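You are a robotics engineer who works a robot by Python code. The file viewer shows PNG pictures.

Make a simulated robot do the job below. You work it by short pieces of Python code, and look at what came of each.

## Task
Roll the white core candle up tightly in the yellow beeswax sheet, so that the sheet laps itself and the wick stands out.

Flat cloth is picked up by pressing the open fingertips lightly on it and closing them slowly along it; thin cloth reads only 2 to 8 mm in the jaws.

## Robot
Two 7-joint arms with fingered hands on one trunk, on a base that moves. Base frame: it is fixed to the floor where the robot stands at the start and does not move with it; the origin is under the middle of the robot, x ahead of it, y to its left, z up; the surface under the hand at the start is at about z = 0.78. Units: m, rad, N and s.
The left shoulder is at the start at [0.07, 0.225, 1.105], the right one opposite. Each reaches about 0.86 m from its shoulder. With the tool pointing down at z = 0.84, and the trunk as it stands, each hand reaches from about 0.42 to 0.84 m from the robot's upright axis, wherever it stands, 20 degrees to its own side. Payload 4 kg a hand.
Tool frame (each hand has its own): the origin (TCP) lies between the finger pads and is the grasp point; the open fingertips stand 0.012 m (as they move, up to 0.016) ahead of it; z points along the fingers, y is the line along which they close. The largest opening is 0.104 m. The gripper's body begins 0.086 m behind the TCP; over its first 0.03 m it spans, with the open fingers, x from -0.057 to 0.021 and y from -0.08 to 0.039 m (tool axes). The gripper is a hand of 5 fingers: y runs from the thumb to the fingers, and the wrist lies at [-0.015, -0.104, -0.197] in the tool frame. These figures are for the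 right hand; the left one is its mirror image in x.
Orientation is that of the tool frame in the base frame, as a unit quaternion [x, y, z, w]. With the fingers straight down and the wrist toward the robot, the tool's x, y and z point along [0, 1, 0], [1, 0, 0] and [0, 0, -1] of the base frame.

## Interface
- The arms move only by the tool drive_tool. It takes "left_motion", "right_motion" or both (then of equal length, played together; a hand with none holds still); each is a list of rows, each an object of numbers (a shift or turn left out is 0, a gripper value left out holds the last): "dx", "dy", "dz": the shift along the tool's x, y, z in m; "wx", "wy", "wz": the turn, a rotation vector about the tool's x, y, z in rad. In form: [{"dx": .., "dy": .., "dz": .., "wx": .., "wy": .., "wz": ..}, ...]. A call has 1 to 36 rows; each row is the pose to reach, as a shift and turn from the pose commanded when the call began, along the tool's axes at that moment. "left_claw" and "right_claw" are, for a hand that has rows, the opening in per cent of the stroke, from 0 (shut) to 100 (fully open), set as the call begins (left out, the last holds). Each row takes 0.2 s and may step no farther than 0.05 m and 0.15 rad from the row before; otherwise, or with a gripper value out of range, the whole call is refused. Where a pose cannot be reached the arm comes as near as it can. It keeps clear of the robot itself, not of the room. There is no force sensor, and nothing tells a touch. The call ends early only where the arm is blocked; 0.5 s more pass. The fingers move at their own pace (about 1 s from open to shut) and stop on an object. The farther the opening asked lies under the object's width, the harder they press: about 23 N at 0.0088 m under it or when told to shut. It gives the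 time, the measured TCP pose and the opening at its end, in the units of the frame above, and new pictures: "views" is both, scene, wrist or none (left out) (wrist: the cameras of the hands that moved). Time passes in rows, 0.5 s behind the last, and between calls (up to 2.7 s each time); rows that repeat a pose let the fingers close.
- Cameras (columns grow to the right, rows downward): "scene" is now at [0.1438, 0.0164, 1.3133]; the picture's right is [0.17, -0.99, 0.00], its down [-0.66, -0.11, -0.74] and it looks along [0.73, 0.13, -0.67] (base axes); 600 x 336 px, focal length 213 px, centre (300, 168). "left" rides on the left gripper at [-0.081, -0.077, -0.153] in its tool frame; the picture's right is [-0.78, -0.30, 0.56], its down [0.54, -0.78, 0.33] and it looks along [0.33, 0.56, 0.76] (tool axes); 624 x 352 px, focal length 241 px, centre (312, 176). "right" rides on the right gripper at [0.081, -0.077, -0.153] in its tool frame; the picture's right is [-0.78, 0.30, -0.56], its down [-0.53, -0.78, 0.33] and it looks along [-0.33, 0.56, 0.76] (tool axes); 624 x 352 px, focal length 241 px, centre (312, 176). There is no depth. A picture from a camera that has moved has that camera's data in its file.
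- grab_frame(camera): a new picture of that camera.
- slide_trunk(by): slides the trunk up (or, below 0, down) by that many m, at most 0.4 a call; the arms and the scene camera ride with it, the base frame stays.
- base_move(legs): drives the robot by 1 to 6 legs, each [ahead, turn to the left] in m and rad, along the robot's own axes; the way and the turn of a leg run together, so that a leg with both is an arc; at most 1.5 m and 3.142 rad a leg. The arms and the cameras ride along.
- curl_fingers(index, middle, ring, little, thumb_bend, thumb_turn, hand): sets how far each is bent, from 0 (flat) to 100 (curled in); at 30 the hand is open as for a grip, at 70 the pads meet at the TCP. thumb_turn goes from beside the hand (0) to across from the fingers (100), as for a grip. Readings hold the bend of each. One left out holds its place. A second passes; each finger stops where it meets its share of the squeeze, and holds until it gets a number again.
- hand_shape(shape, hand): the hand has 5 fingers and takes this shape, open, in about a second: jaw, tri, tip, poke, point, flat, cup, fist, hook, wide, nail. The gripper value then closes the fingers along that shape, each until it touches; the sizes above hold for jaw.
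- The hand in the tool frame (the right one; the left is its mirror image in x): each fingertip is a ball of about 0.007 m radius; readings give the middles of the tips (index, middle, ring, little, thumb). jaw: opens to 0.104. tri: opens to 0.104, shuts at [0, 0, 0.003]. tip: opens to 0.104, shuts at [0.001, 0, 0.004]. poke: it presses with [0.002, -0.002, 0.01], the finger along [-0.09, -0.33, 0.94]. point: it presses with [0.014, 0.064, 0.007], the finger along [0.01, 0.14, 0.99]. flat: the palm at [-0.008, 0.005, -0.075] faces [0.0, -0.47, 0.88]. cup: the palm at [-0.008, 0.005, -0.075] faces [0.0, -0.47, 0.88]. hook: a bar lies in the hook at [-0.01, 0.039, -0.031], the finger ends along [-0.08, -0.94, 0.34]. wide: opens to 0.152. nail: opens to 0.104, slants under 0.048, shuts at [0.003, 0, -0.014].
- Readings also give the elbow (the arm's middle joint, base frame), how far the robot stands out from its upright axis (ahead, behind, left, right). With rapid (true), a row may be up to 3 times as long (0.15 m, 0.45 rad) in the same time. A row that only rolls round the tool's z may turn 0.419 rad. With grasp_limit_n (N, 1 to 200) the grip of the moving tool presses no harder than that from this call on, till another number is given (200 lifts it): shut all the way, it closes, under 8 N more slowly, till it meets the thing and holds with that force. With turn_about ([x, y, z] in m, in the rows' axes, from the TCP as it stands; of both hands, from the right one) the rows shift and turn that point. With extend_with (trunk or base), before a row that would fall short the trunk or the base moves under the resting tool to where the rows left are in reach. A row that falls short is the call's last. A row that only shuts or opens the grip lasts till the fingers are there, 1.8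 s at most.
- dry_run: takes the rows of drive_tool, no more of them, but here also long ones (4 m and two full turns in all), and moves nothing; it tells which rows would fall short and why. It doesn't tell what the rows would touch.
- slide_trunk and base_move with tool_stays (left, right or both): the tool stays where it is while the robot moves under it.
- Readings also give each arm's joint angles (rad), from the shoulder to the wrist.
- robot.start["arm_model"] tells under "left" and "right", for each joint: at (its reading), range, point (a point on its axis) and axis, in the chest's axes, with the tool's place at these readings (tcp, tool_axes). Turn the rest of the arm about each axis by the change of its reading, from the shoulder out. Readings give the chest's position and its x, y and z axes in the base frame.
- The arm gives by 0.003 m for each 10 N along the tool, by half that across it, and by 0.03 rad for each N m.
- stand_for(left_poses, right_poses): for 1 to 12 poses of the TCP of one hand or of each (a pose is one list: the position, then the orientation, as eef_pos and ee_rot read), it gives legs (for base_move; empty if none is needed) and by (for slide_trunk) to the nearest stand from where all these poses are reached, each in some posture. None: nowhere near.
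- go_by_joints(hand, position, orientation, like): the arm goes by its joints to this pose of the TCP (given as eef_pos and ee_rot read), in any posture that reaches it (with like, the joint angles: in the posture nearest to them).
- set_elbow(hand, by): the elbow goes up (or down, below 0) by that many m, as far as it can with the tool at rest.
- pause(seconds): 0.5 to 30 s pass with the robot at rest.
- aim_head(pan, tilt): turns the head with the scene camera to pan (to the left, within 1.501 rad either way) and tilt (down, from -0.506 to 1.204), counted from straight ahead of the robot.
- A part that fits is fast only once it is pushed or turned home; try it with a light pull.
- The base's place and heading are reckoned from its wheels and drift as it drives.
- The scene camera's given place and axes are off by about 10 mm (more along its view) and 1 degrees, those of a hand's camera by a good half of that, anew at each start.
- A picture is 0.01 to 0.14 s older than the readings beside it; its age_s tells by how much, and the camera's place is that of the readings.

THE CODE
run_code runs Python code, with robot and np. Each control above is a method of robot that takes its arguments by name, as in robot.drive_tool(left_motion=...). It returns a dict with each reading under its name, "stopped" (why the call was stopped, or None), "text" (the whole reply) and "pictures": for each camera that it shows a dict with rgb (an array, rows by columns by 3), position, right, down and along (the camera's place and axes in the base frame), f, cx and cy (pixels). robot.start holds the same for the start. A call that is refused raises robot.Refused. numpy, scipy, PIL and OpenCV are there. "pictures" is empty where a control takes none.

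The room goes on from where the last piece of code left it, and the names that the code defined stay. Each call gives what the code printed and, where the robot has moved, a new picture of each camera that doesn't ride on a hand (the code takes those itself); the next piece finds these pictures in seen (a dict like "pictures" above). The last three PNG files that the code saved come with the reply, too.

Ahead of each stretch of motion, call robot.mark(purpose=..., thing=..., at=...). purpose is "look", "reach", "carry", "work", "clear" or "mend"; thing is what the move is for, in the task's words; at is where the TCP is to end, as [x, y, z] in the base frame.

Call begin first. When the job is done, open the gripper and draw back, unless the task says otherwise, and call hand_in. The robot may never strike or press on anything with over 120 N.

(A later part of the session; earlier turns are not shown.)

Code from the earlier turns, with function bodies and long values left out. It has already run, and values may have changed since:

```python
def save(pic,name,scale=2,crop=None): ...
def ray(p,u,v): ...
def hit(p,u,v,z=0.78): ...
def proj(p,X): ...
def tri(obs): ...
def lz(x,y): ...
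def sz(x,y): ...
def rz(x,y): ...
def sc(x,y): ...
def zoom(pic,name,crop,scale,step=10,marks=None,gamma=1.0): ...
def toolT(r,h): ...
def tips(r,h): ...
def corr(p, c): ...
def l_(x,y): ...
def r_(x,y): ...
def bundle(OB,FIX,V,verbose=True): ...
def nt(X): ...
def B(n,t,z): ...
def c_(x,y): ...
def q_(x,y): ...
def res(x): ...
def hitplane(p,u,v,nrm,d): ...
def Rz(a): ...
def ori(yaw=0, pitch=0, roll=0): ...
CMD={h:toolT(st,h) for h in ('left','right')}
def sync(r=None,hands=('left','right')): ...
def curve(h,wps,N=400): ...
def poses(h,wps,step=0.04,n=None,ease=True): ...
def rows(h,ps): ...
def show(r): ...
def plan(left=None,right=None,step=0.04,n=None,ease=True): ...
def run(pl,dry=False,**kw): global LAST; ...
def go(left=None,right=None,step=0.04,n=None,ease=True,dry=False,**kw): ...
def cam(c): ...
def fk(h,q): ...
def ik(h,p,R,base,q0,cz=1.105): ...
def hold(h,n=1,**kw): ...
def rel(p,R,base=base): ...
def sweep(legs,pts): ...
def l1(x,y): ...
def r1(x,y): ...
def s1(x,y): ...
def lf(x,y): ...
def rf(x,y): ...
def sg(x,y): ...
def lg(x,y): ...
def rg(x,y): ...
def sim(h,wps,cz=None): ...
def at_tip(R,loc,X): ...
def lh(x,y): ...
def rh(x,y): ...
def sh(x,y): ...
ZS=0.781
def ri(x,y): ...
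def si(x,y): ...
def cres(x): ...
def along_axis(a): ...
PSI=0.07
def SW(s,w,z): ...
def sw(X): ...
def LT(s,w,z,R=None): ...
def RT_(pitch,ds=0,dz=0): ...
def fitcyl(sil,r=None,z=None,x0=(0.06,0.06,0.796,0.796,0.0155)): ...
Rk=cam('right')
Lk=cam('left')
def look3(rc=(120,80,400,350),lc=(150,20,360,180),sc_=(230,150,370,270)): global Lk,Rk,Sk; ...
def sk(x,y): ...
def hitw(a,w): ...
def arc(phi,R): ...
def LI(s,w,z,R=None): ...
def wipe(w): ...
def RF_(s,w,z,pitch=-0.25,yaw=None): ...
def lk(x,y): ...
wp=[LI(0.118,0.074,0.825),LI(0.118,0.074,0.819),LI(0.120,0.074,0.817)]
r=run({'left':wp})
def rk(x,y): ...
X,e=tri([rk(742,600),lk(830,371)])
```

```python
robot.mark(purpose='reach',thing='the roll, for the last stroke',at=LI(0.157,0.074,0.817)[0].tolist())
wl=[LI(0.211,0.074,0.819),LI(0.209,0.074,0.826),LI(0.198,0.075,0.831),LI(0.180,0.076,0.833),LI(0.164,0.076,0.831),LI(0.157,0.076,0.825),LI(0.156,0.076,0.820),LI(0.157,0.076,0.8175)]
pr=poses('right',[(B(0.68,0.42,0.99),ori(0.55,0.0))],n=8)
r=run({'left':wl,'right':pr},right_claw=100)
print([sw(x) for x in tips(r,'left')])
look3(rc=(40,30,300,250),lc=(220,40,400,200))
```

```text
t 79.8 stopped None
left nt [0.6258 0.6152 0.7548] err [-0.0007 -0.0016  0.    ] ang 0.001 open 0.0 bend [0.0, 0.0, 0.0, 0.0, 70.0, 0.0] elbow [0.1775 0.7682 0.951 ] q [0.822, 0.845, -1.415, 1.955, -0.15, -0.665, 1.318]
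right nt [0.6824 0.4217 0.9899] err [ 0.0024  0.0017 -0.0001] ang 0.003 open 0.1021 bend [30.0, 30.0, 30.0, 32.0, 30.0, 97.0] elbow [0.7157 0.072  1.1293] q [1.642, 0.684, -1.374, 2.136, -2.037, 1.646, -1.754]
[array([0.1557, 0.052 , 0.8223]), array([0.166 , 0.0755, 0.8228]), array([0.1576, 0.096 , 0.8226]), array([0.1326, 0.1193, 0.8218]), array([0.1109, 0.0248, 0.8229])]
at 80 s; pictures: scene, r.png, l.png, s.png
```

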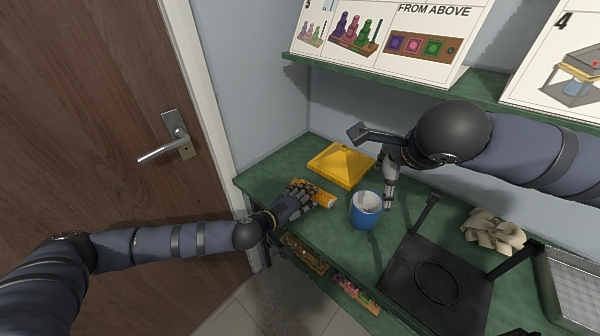

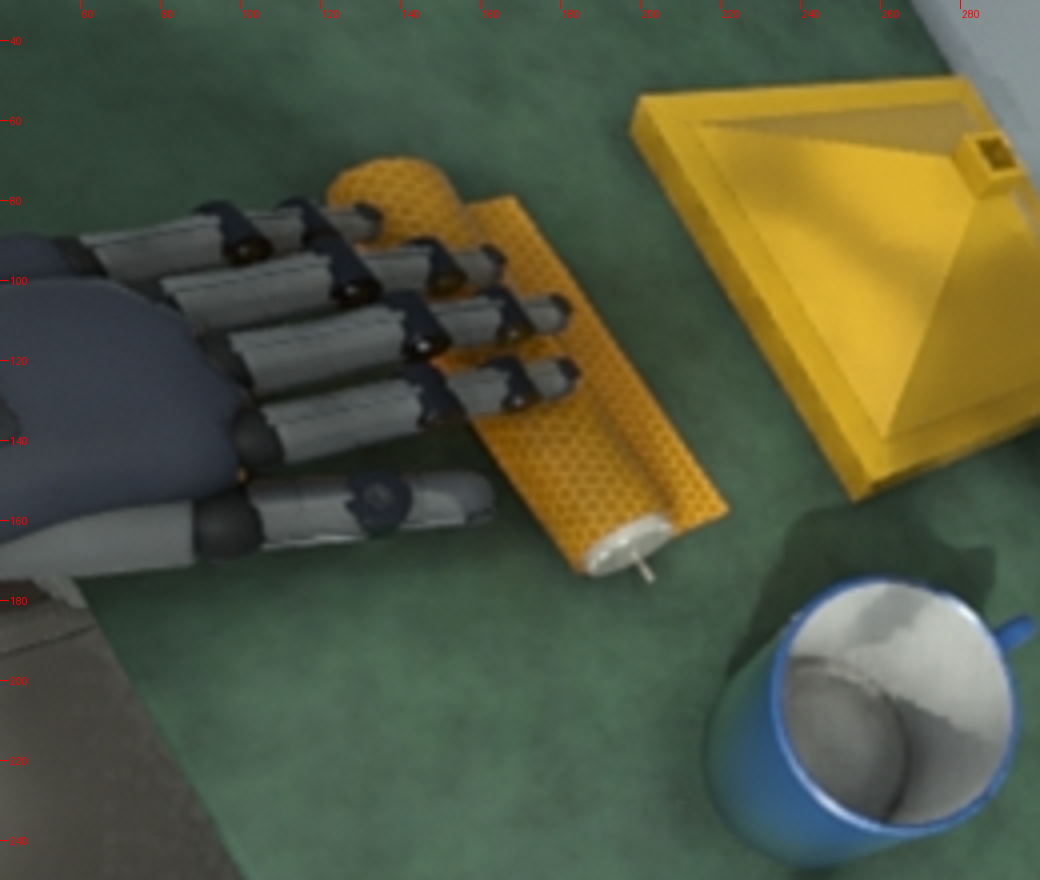

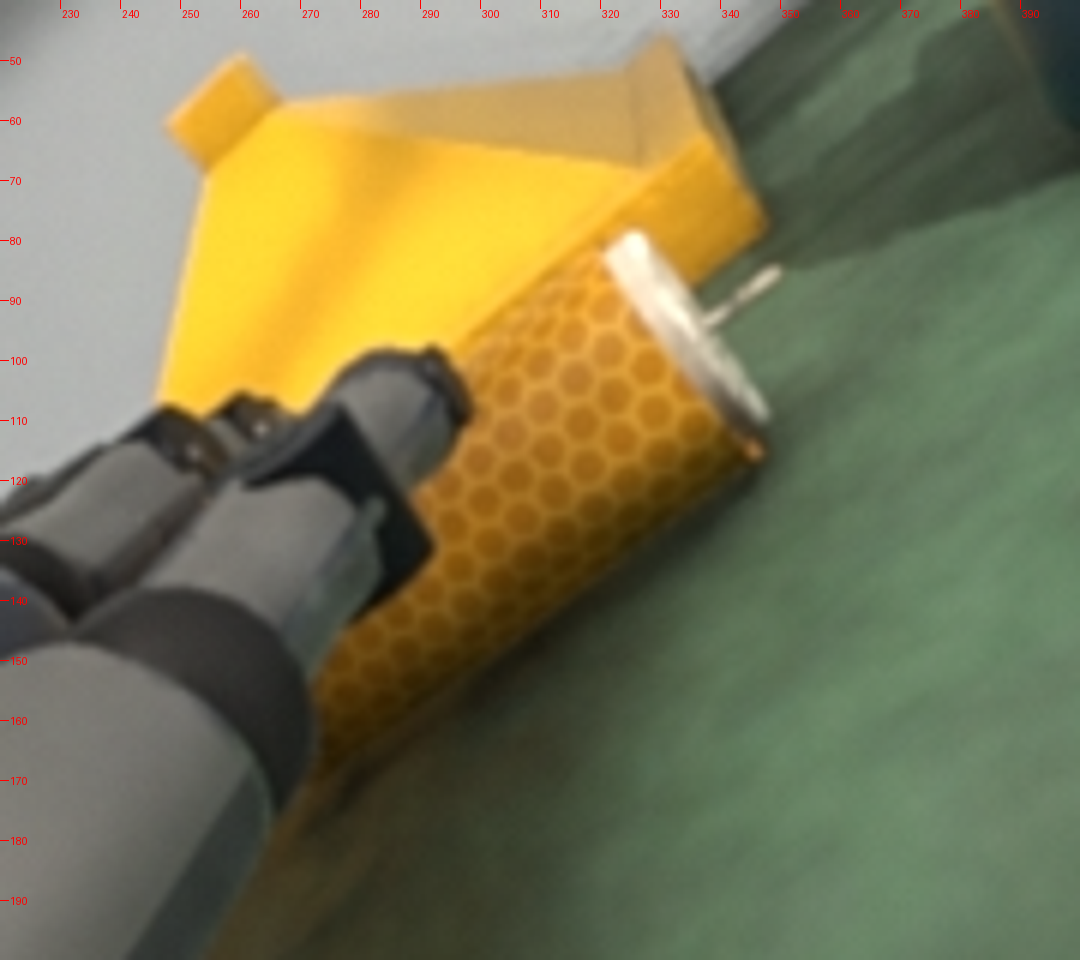

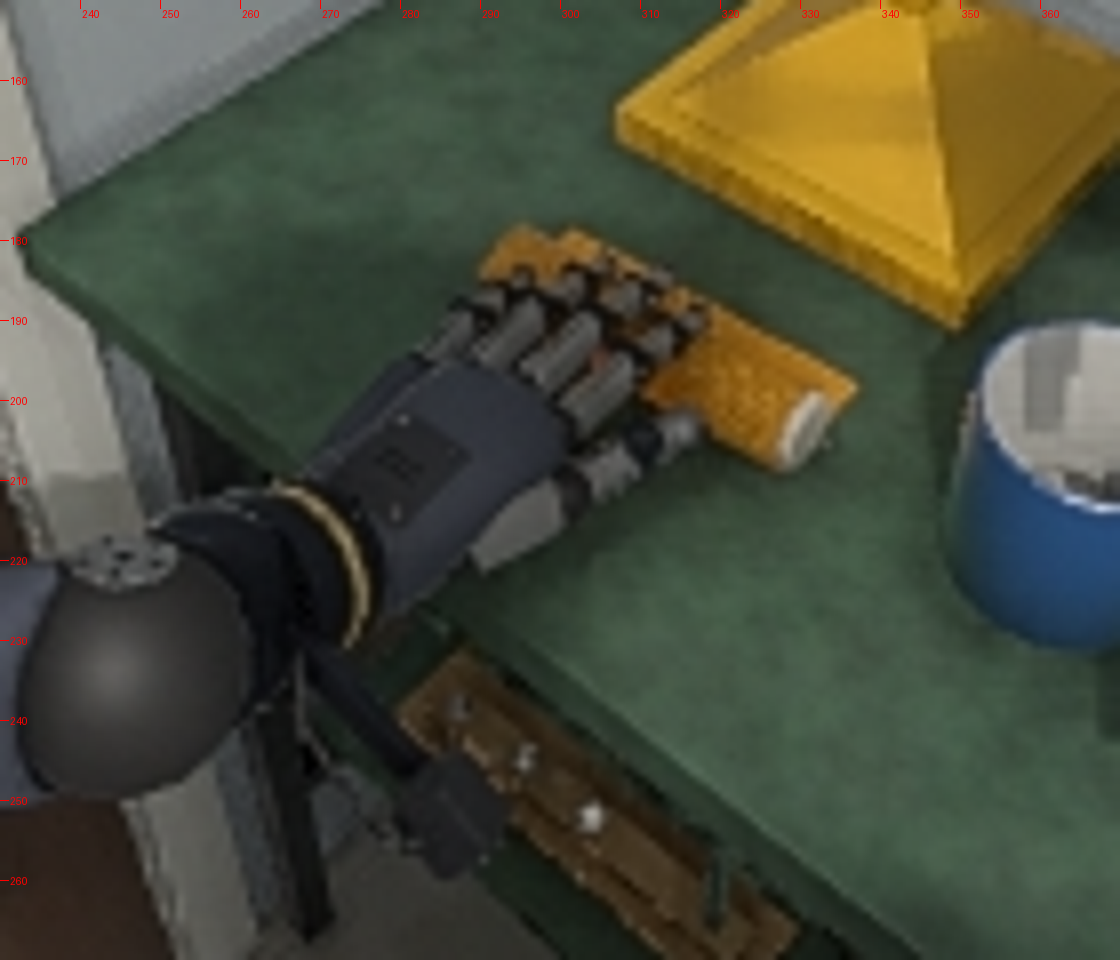

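```python
robot.mark(purpose='work',thing='white core candle, rolled up in the beeswax sheet',at=LI(0.25,0.076,0.813)[0].tolist())
wp=[LI(0.158,0.076,0.8148)]
for s_ in list(np.linspace(0.165,0.239,8))+[0.245]: wp.append(LI(s_,0.076,np.interp(s_,[0.158,0.20,0.25],[0.8148,0.8128,0.8128])))
r=run({'left':wp})
print([sw(x) for x in tips(r,'left')])
look3(rc=(40,30,300,250),lc=(220,40,400,200))
```

```text
t 82.3 stopped None
left nt [0.7143 0.6225 0.7509] err [-0.     -0.0005  0.0008] ang 0.008 open 0.0 bend [0.0, 0.0, 0.0, 0.0, 70.0, 0.0] elbow [0.2539 0.7525 0.9457] q [0.948, 0.632, -1.44, 1.649, -0.028, -0.576, 1.26]
right nt [0.6821 0.4217 0.99  ] err [0.0021 0.0017 0.    ] ang 0.004 open 0.1021 bend [30.0, 30.0, 30.0, 32.0, 30.0, 97.0] elbow [0.7152 0.0703 1.1304] q [1.642, 0.682, -1.374, 2.133, -2.033, 1.648, -1.754]
[array([0.2441, 0.0532, 0.8189]), array([0.2544, 0.0767, 0.8194]), array([0.246 , 0.0972, 0.819 ]), array([0.2205, 0.1198, 0.8171]), array([0.1987, 0.0244, 0.8194])]
at 82 s; pictures: scene, r.png, l.png, s.png
```

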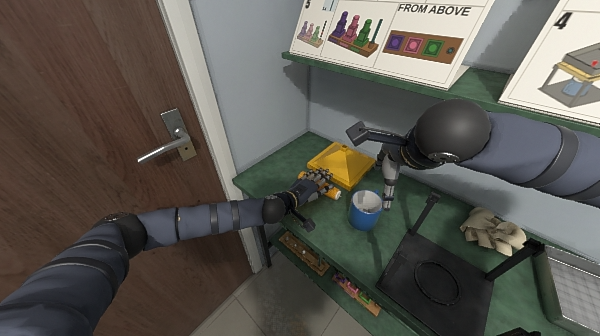

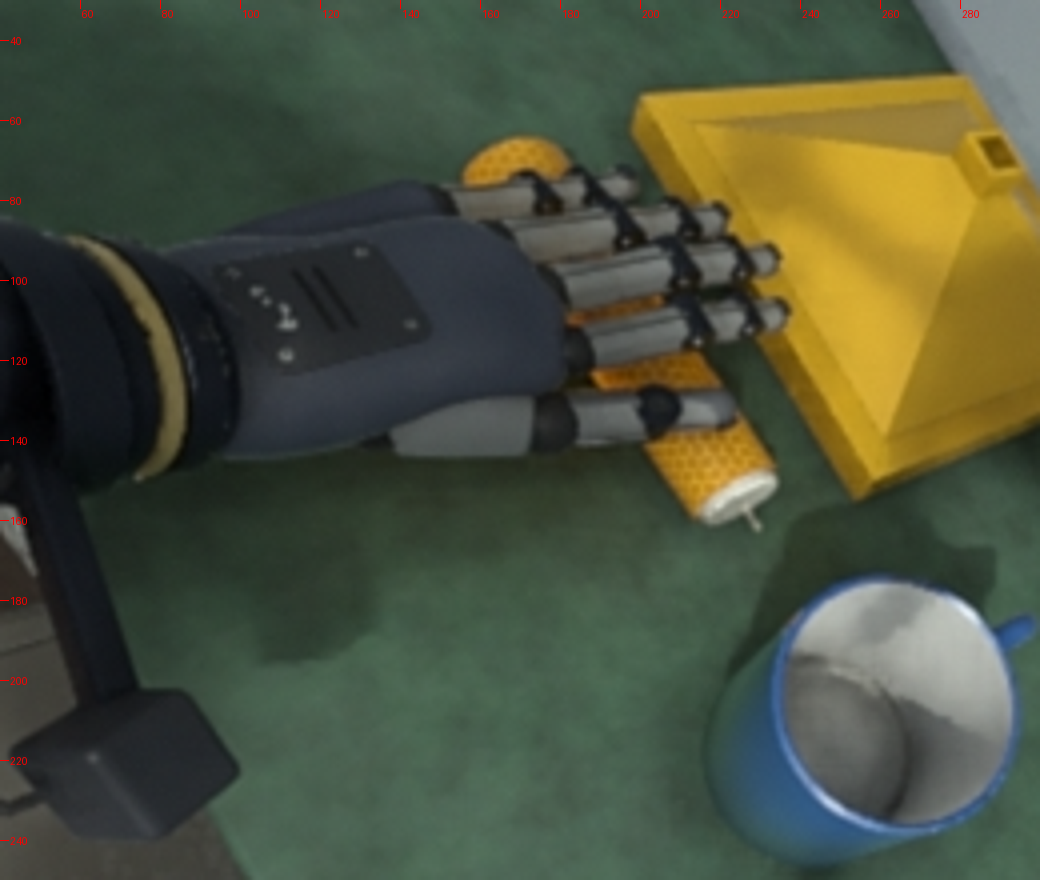

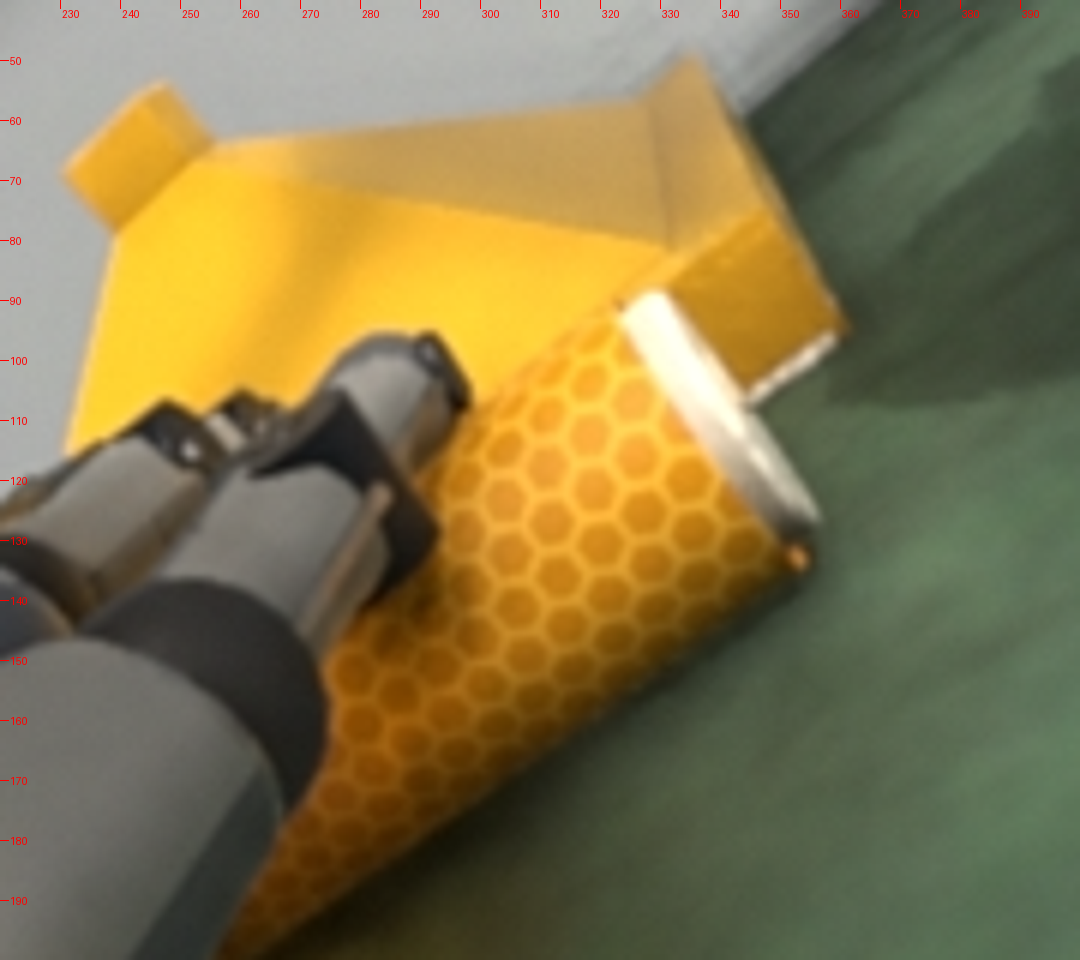

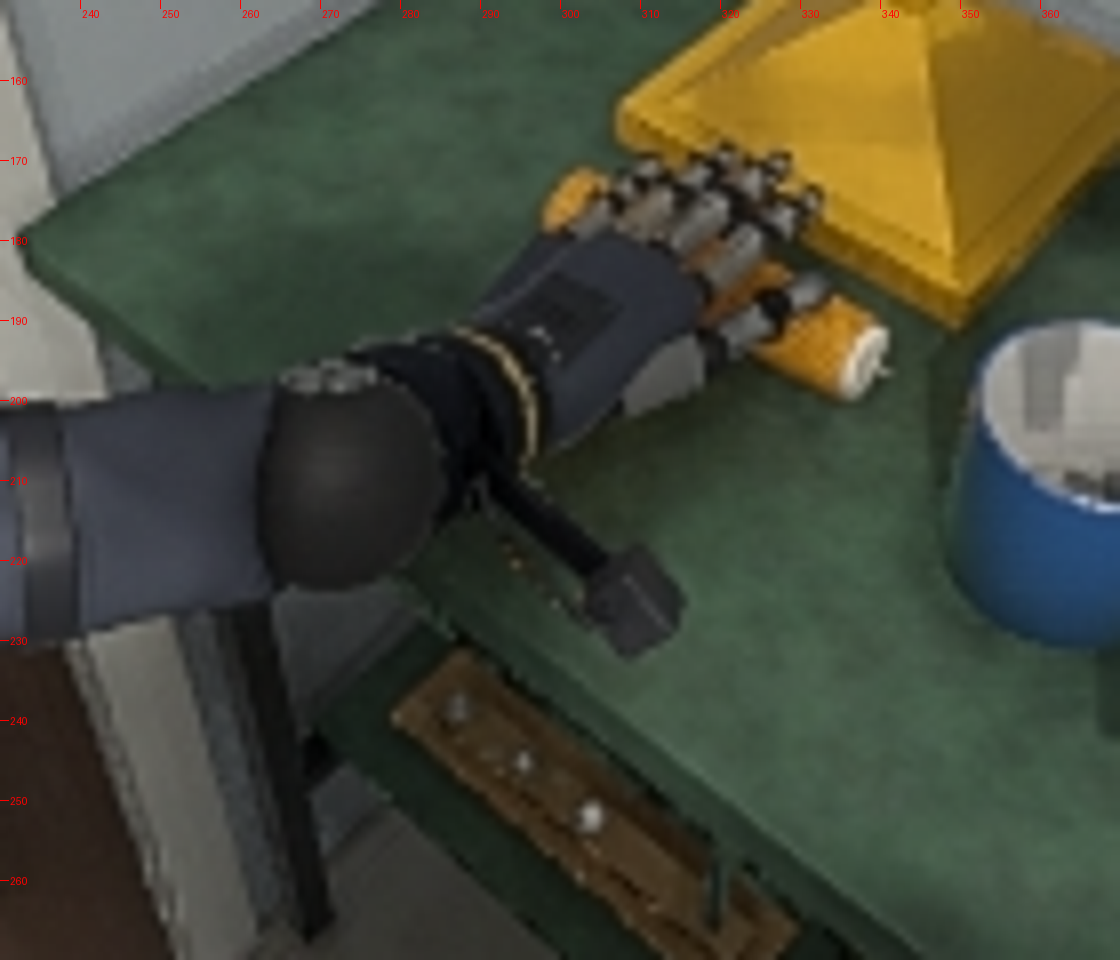

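```python
def rk(x,y): return (Rk,40+x/4,30+y/4)
X,e=tri([rk(759,529),lk(836,338)]);print('wick',sw(X),e)
print('end of sheet was',sw(hit(*rk(729,512),ZS)),sw(hit(*rk(515,195),ZS)))
print('near',[sw(hit(*rk(*a),0.798)) for a in ((463,178),(645,448),(694,518))])
print('far',[sw(hit(*rk(*a),0.798)) for a in ((570,160),(700,355),(774,465))])
print('funnel',[sw(hit(*rk(*a),0.779)) for a in ((630,132),(857,502))],[nt(hit(*rk(*a),0.779)) for a in ((630,132),(857,502))])
```

```text
wick [ 0.1963 -0.0191  0.7977] [array([0.1, 0.2]), array([-0.5,  0.2])]
end of sheet was [ 0.1981 -0.0036  0.781 ] [0.1992 0.1478 0.781 ]
near [array([0.1777, 0.1467, 0.798 ]), array([0.1767, 0.0272, 0.798 ]), array([ 0.177 , -0.0044,  0.798 ])]
far [array([0.2189, 0.147 , 0.798 ]), array([0.2178, 0.0546, 0.798 ]), array([0.2174, 0.0019, 0.798 ])]
funnel [array([0.2621, 0.169 , 0.779 ]), array([ 0.2517, -0.0226,  0.779 ])] [array([0.7977, 0.7324, 0.779 ]), array([0.8007, 0.5405, 0.779 ])]
at 82 s; pictures: none, as the robot has not moved
```

```python
RG=ori(PSI,0.08)
robot.mark(purpose='reach',thing='the rolled candle, to set it in front of the funnel\'s place',at=SW(0.193,0.07,0.802).tolist())
wl=[LI(0.244,0.076,0.8175),LI(0.243,0.076,0.824),LI(0.241,0.076,0.836)]
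pl0=wl[:]
sv=CMD['left'];CMD['left']=wl[-1]
pl1=poses('left',[(SW(0.175,0.068,0.835),ori(PSI,0.25)),(SW(0.190,0.068,0.868),RG)],step=0.03)
CMD['left']=sv
r=run({'left':pl0+pl1})
r=robot.hand_shape(shape='jaw',hand='left');LAST=r;show(r)
look3(rc=(100,30,360,250),lc=(240,140,440,330))
```

```text
t 84.6 stopped None
left nt [0.7302 0.6244 0.8664] err [-0.0025 -0.0022 -0.0016] ang 0.004 open 0.0 bend [0.0, 0.0, 0.0, 1.0, 32.0, 0.0] elbow [0.3301 0.7617 1.0866] q [1.504, 0.522, -1.639, 1.557, 1.038, -0.881, 0.759]
right nt [0.6825 0.4219 0.9897] err [ 0.0025  0.0019 -0.0003] ang 0.004 open 0.1021 bend [30.0, 30.0, 30.0, 32.0, 30.0, 97.0] elbow [0.7144 0.0719 1.1281] q [1.641, 0.682, -1.375, 2.135, -2.037, 1.646, -1.754]
t 85.5 stopped None
left nt [0.7306 0.6247 0.8663] err [-0.0022 -0.0019 -0.0017] ang 0.005 open 0.0978 bend [29.0, 29.0, 26.0, 26.0, 32.0, 90.0] elbow [0.3259 0.7599 1.0865] q [1.504, 0.522, -1.639, 1.557, 1.035, -0.881, 0.761]
right nt [0.6826 0.4219 0.9897] err [ 0.0026  0.0019 -0.0003] ang 0.004 open 0.1021 bend [30.0, 30.0, 30.0, 32.0, 30.0, 97.0] elbow [0.7144 0.0719 1.1281] q [1.641, 0.682, -1.375, 2.135, -2.037, 1.646, -1.754]
at 86 s; pictures: scene, r.png, l.png, s.png
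```

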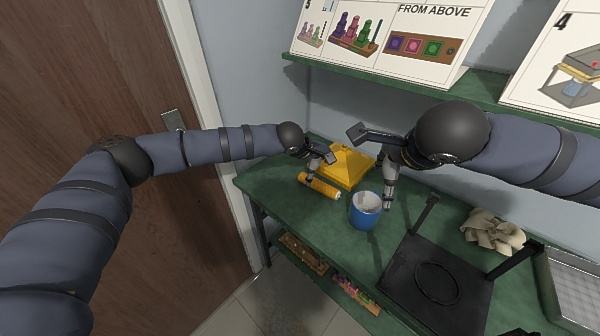

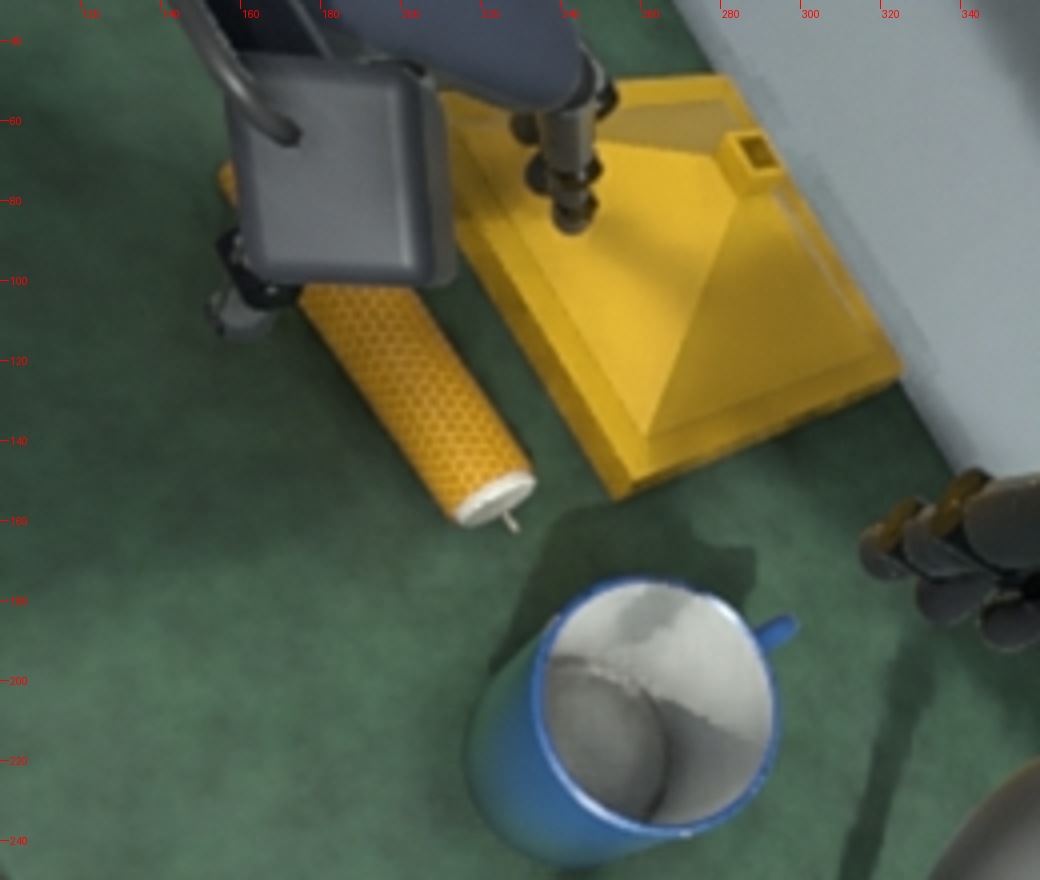

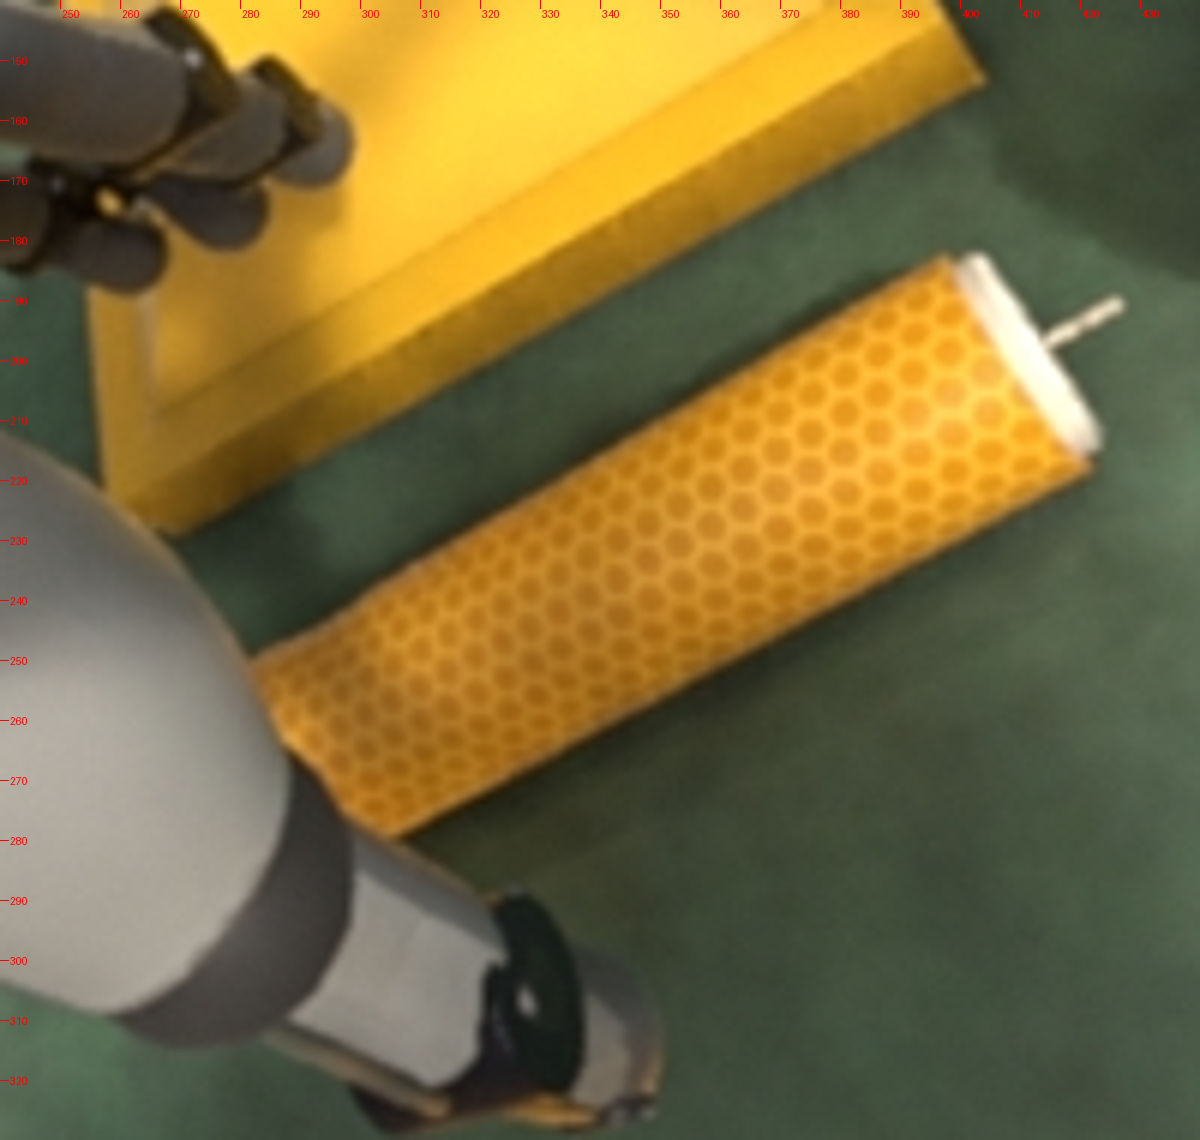

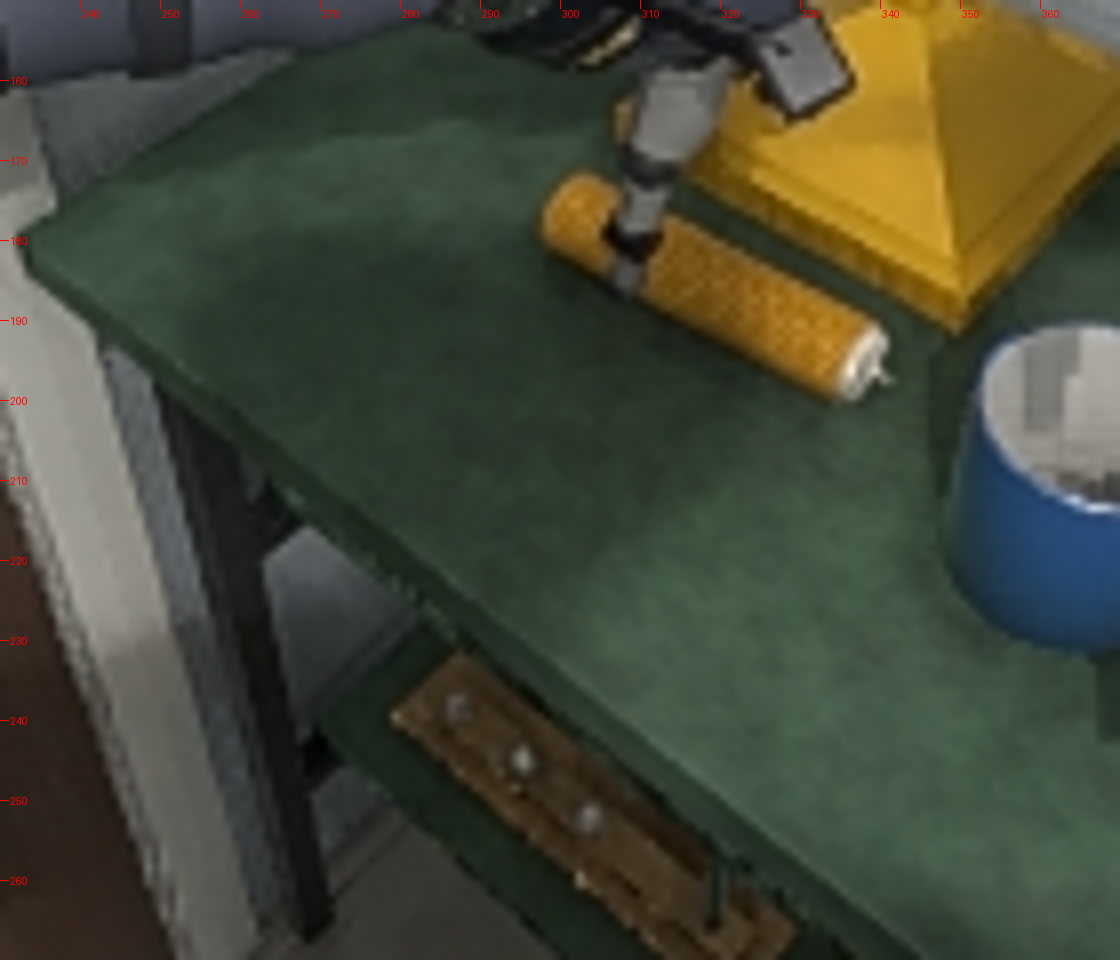

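```python
def rk(x,y): return (Rk,100+x/4,30+y/4)
def lk(x,y): return (Lk,240+x/6,140+y/6)
cyl=fitcyl([lk(948,254),lk(680,410),lk(420,565),lk(1092,468),lk(740,660),lk(400,838),rk(300,305),rk(450,517),rk(420,290),rk(532,468)],x0=(0.197,0.197,0.798,0.798,0.018))
for k,a in {'candle end':lk(1045,345),'wick':lk(1123,302),'sheet edge':lk(1020,360)}.items(): print(k,sw(hit(*a,0.798)))
print(LAST['left_fingertips'])
```

```text
s0,s1,z0,z1,r [0.1872 0.1764 0.8143 0.8375 0.017 ] [-0.0005 -0.0007 -0.0013 -0.0001  0.0001 -0.0005  0.0008 -0.0002  0.0022
  0.0003]
candle end [ 0.194  -0.0079  0.798 ]
wick [ 0.194 -0.02   0.798]
sheet edge [ 0.1939 -0.0039  0.798 ]
[[-0.0073, 0.0609, 0.0019], [0.0112, 0.0617, 0.003], [0.0275, 0.0664, -0.002], [0.0438, 0.0598, -0.0218], [-0.0088, -0.0531, 0.0043]]
at 86 s; pictures: none, as the robot has not moved
```

```python
for pts_ in ([lk(948,254),lk(680,410),lk(420,565)],[lk(1092,468),lk(740,660),lk(400,838)]): print([sw(hit(*a,0.798)) for a in pts_])
cyl=fitcyl([lk(948,254),lk(680,410),lk(420,565),lk(1092,468),lk(740,660),lk(400,838)],z=0.798,x0=(0.197,0.197,0.798,0.798,0.018))
```

```text
[array([ 0.2146, -0.0032,  0.798 ]), array([0.215 , 0.0465, 0.798 ]), array([0.2148, 0.1023, 0.798 ])]
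[array([ 0.1751, -0.0043,  0.798 ]), array([0.1738, 0.0536, 0.798 ]), array([0.1734, 0.12  , 0.798 ])]
s0,s1,z0,z1,r [0.1942 0.1929 0.7978 0.7982 0.0185] [-0.0005  0.0002  0.0003 -0.0005  0.0003  0.0002 -0.0001  0.0001]
at 86 s; pictures: none, as the robot has not moved
```

```python
pG=SW(0.1955,0.068,0.802)
robot.mark(purpose='reach',thing='the rolled candle',at=pG.tolist())
r=go(left=[(SW(0.193,0.068,0.85),RG),(pG,RG)],step=0.013,left_claw=55)
print([sw(x) for x in tips(r,'left')])
r=hold('left',1,left_claw=0,grasp_limit_n=8)
print([sw(x) for x in tips(r,'left')])
look3(rc=(100,30,360,250),lc=(240,120,440,310))
```

```text
t 87.8 stopped None
left nt [0.7373 0.627  0.8007] err [-0.001   0.     -0.0013] ang 0.005 open 0.0574 bend [48.0, 48.0, 48.0, 48.0, 48.0, 100.0] elbow [0.335  0.7513 1.0502] q [1.381, 0.483, -1.658, 1.468, 0.925, -0.787, 0.777]
right nt [0.6824 0.4221 0.9897] err [ 0.0024  0.0021 -0.0003] ang 0.004 open 0.1021 bend [30.0, 30.0, 30.0, 32.0, 30.0, 97.0] elbow [0.7144 0.0719 1.1281] q [1.641, 0.682, -1.375, 2.135, -2.037, 1.646, -1.754]
[array([0.2295, 0.0622, 0.7998]), array([0.2298, 0.0796, 0.7995]), array([0.2306, 0.0963, 0.8035]), array([0.2319, 0.1103, 0.8164]), array([0.1579, 0.068 , 0.7953])]
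t 89.5 stopped None
left nt [0.7384 0.6262 0.8033] err [ 0.0001 -0.0008  0.0013] ang 0.006 open 0.0273 bend [62.0, 62.0, 64.0, 60.0, 54.0, 100.0] elbow [0.3362 0.7485 1.0509] q [1.382, 0.483, -1.656, 1.468, 0.925, -0.789, 0.777]
right nt [0.6824 0.4219 0.9897] err [ 0.0024  0.0019 -0.0003] ang 0.004 open 0.1021 bend [30.0, 30.0, 30.0, 32.0, 30.0, 97.0] elbow [0.7144 0.0719 1.1281] q [1.641, 0.682, -1.375, 2.135, -2.037, 1.646, -1.754]
[array([0.2127, 0.0618, 0.8009]), array([0.2116, 0.0786, 0.7996]), array([0.21  , 0.0949, 0.8033]), array([0.2169, 0.1111, 0.8176]), array([0.1656, 0.0664, 0.7975])]
at 90 s; pictures: scene, r.png, l.png, s.png
```

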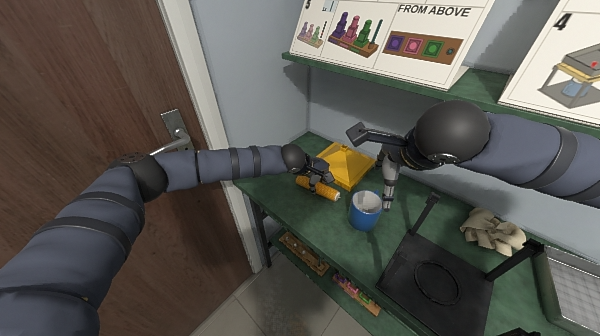

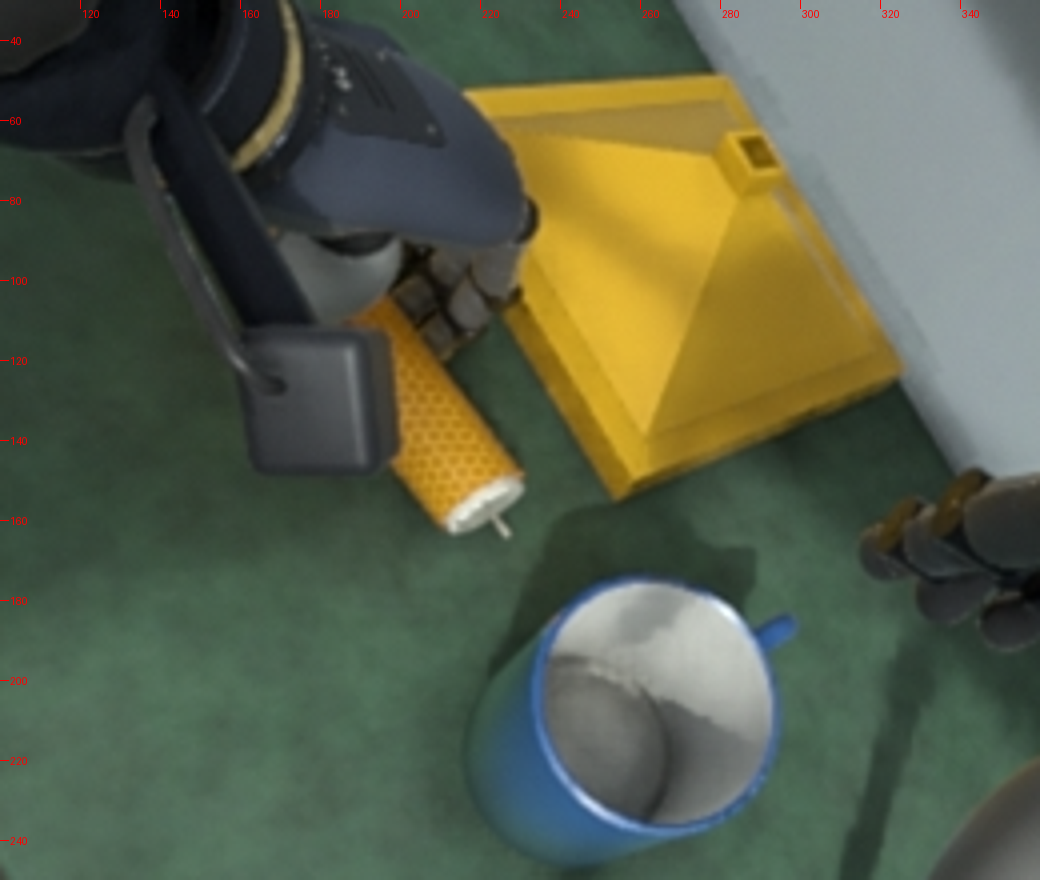

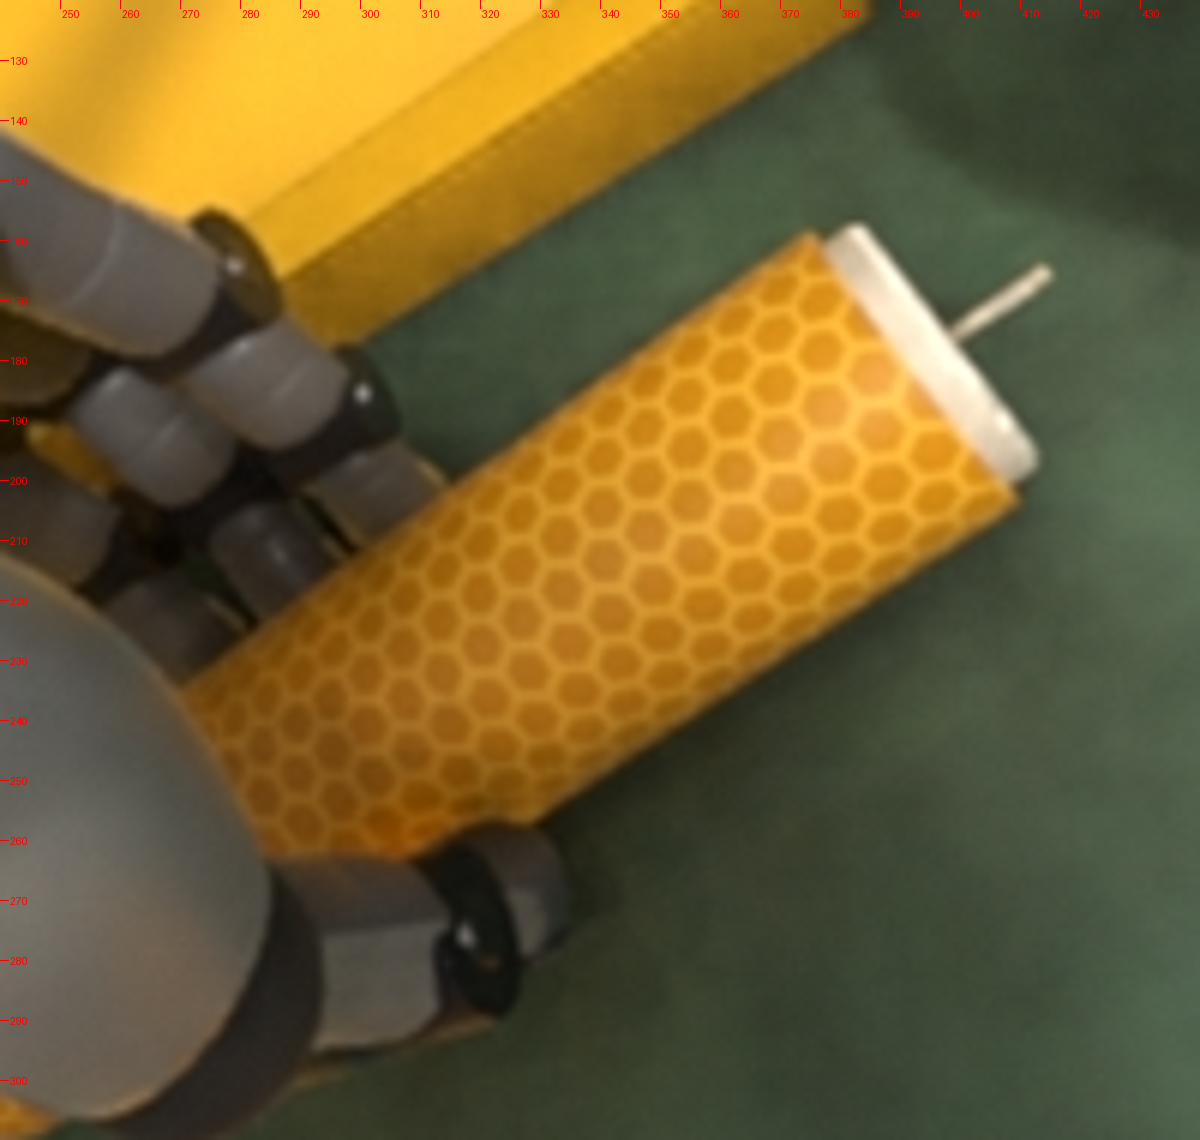

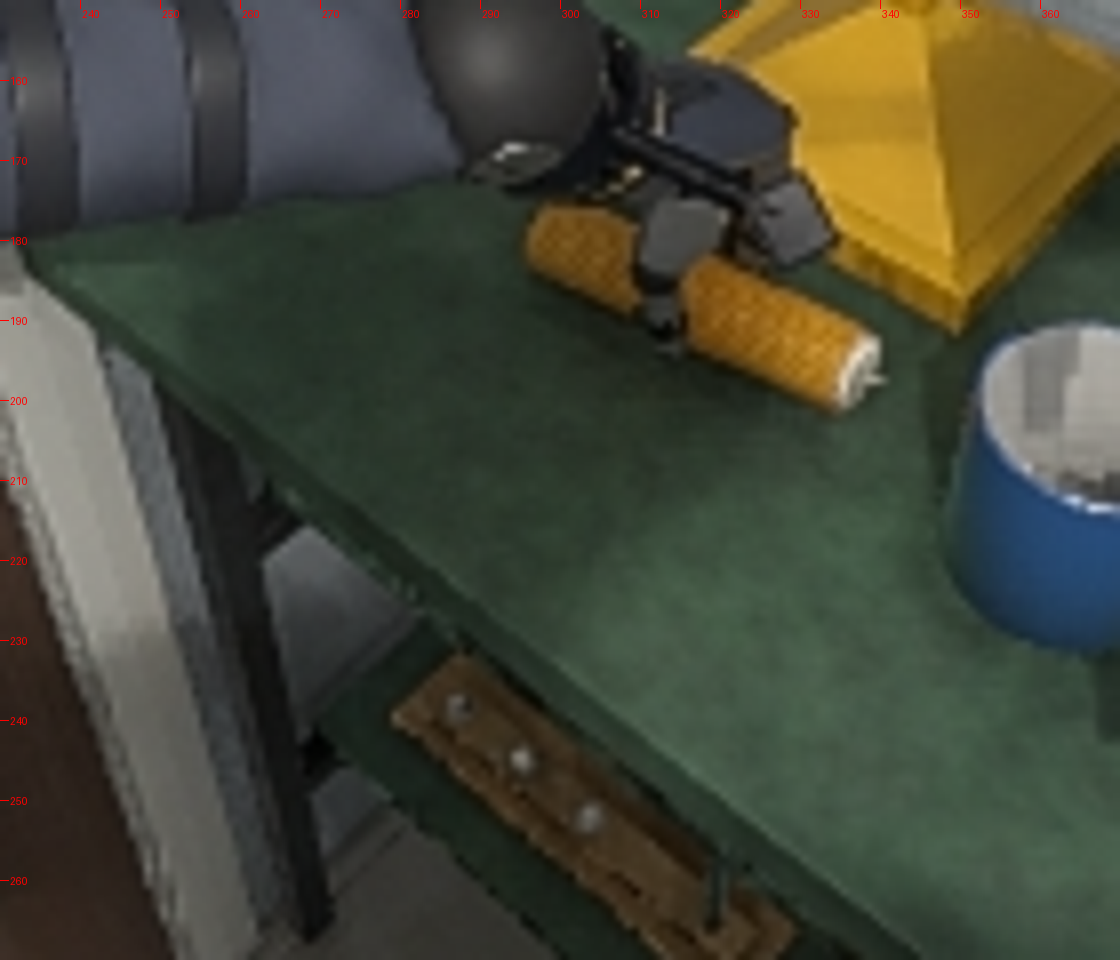

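```python
pc,Rc_=CMD['left']
cen=SW(0.189,0.068,0.7975);loc=Rc_.T@(cen-pc)
def RC(s,z,pitch): 
    R=ori(PSI,pitch);return (at_tip(R,loc,SW(s,0.068,z)),R)
wl=[RC(0.187,0.805,0.08),RC(0.16,0.809,0.04),RC(0.11,0.808,-0.04),RC(0.091,0.803,-0.07),RC(0.090,0.7972,-0.07)]
robot.mark(purpose='carry',thing='the rolled candle',at=wl[-1][0].tolist())
sim('left',wl)
r=go(left=wl,step=0.014)
print([sw(x) for x in tips(r,'left')])
look3(rc=(20,50,280,270),lc=(240,120,440,310))
```

```text
[0.6619 0.6217 0.8118] [ 1.43  0.62 -1.67  1.73  0.99 -0.95  0.82] 0.0 elbow [0.2973 0.7797 1.0667] wrist [0.5641 0.6298 1.0128]
[0.6401 0.6201 0.8007] [ 1.42  0.66 -1.69  1.78  0.98 -0.96  0.84] 0.0 elbow [0.2866 0.7843 1.0641] wrist [0.549  0.6287 1.0048]
t 92.1 stopped None
left nt [0.6406 0.621  0.8024] err [0.0005 0.0009 0.0017] ang 0.003 open 0.026 bend [63.0, 63.0, 65.0, 69.0, 55.0, 99.0] elbow [0.2844 0.7805 1.0695] q [1.436, 0.667, -1.712, 1.782, 0.99, -0.942, 0.836]
right nt [0.6826 0.422  0.9897] err [ 0.0026  0.002  -0.0003] ang 0.004 open 0.1021 bend [30.0, 30.0, 30.0, 32.0, 30.0, 97.0] elbow [0.7144 0.0719 1.1281] q [1.642, 0.682, -1.374, 2.133, -2.033, 1.648, -1.754]
[array([0.1143, 0.0634, 0.7974]), array([0.1139, 0.0799, 0.7973]), array([0.1115, 0.0965, 0.8012]), array([0.1095, 0.111 , 0.8152]), array([0.068 , 0.0673, 0.8014])]
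at 92 s; pictures: scene, r.png, l.png, s.png
```

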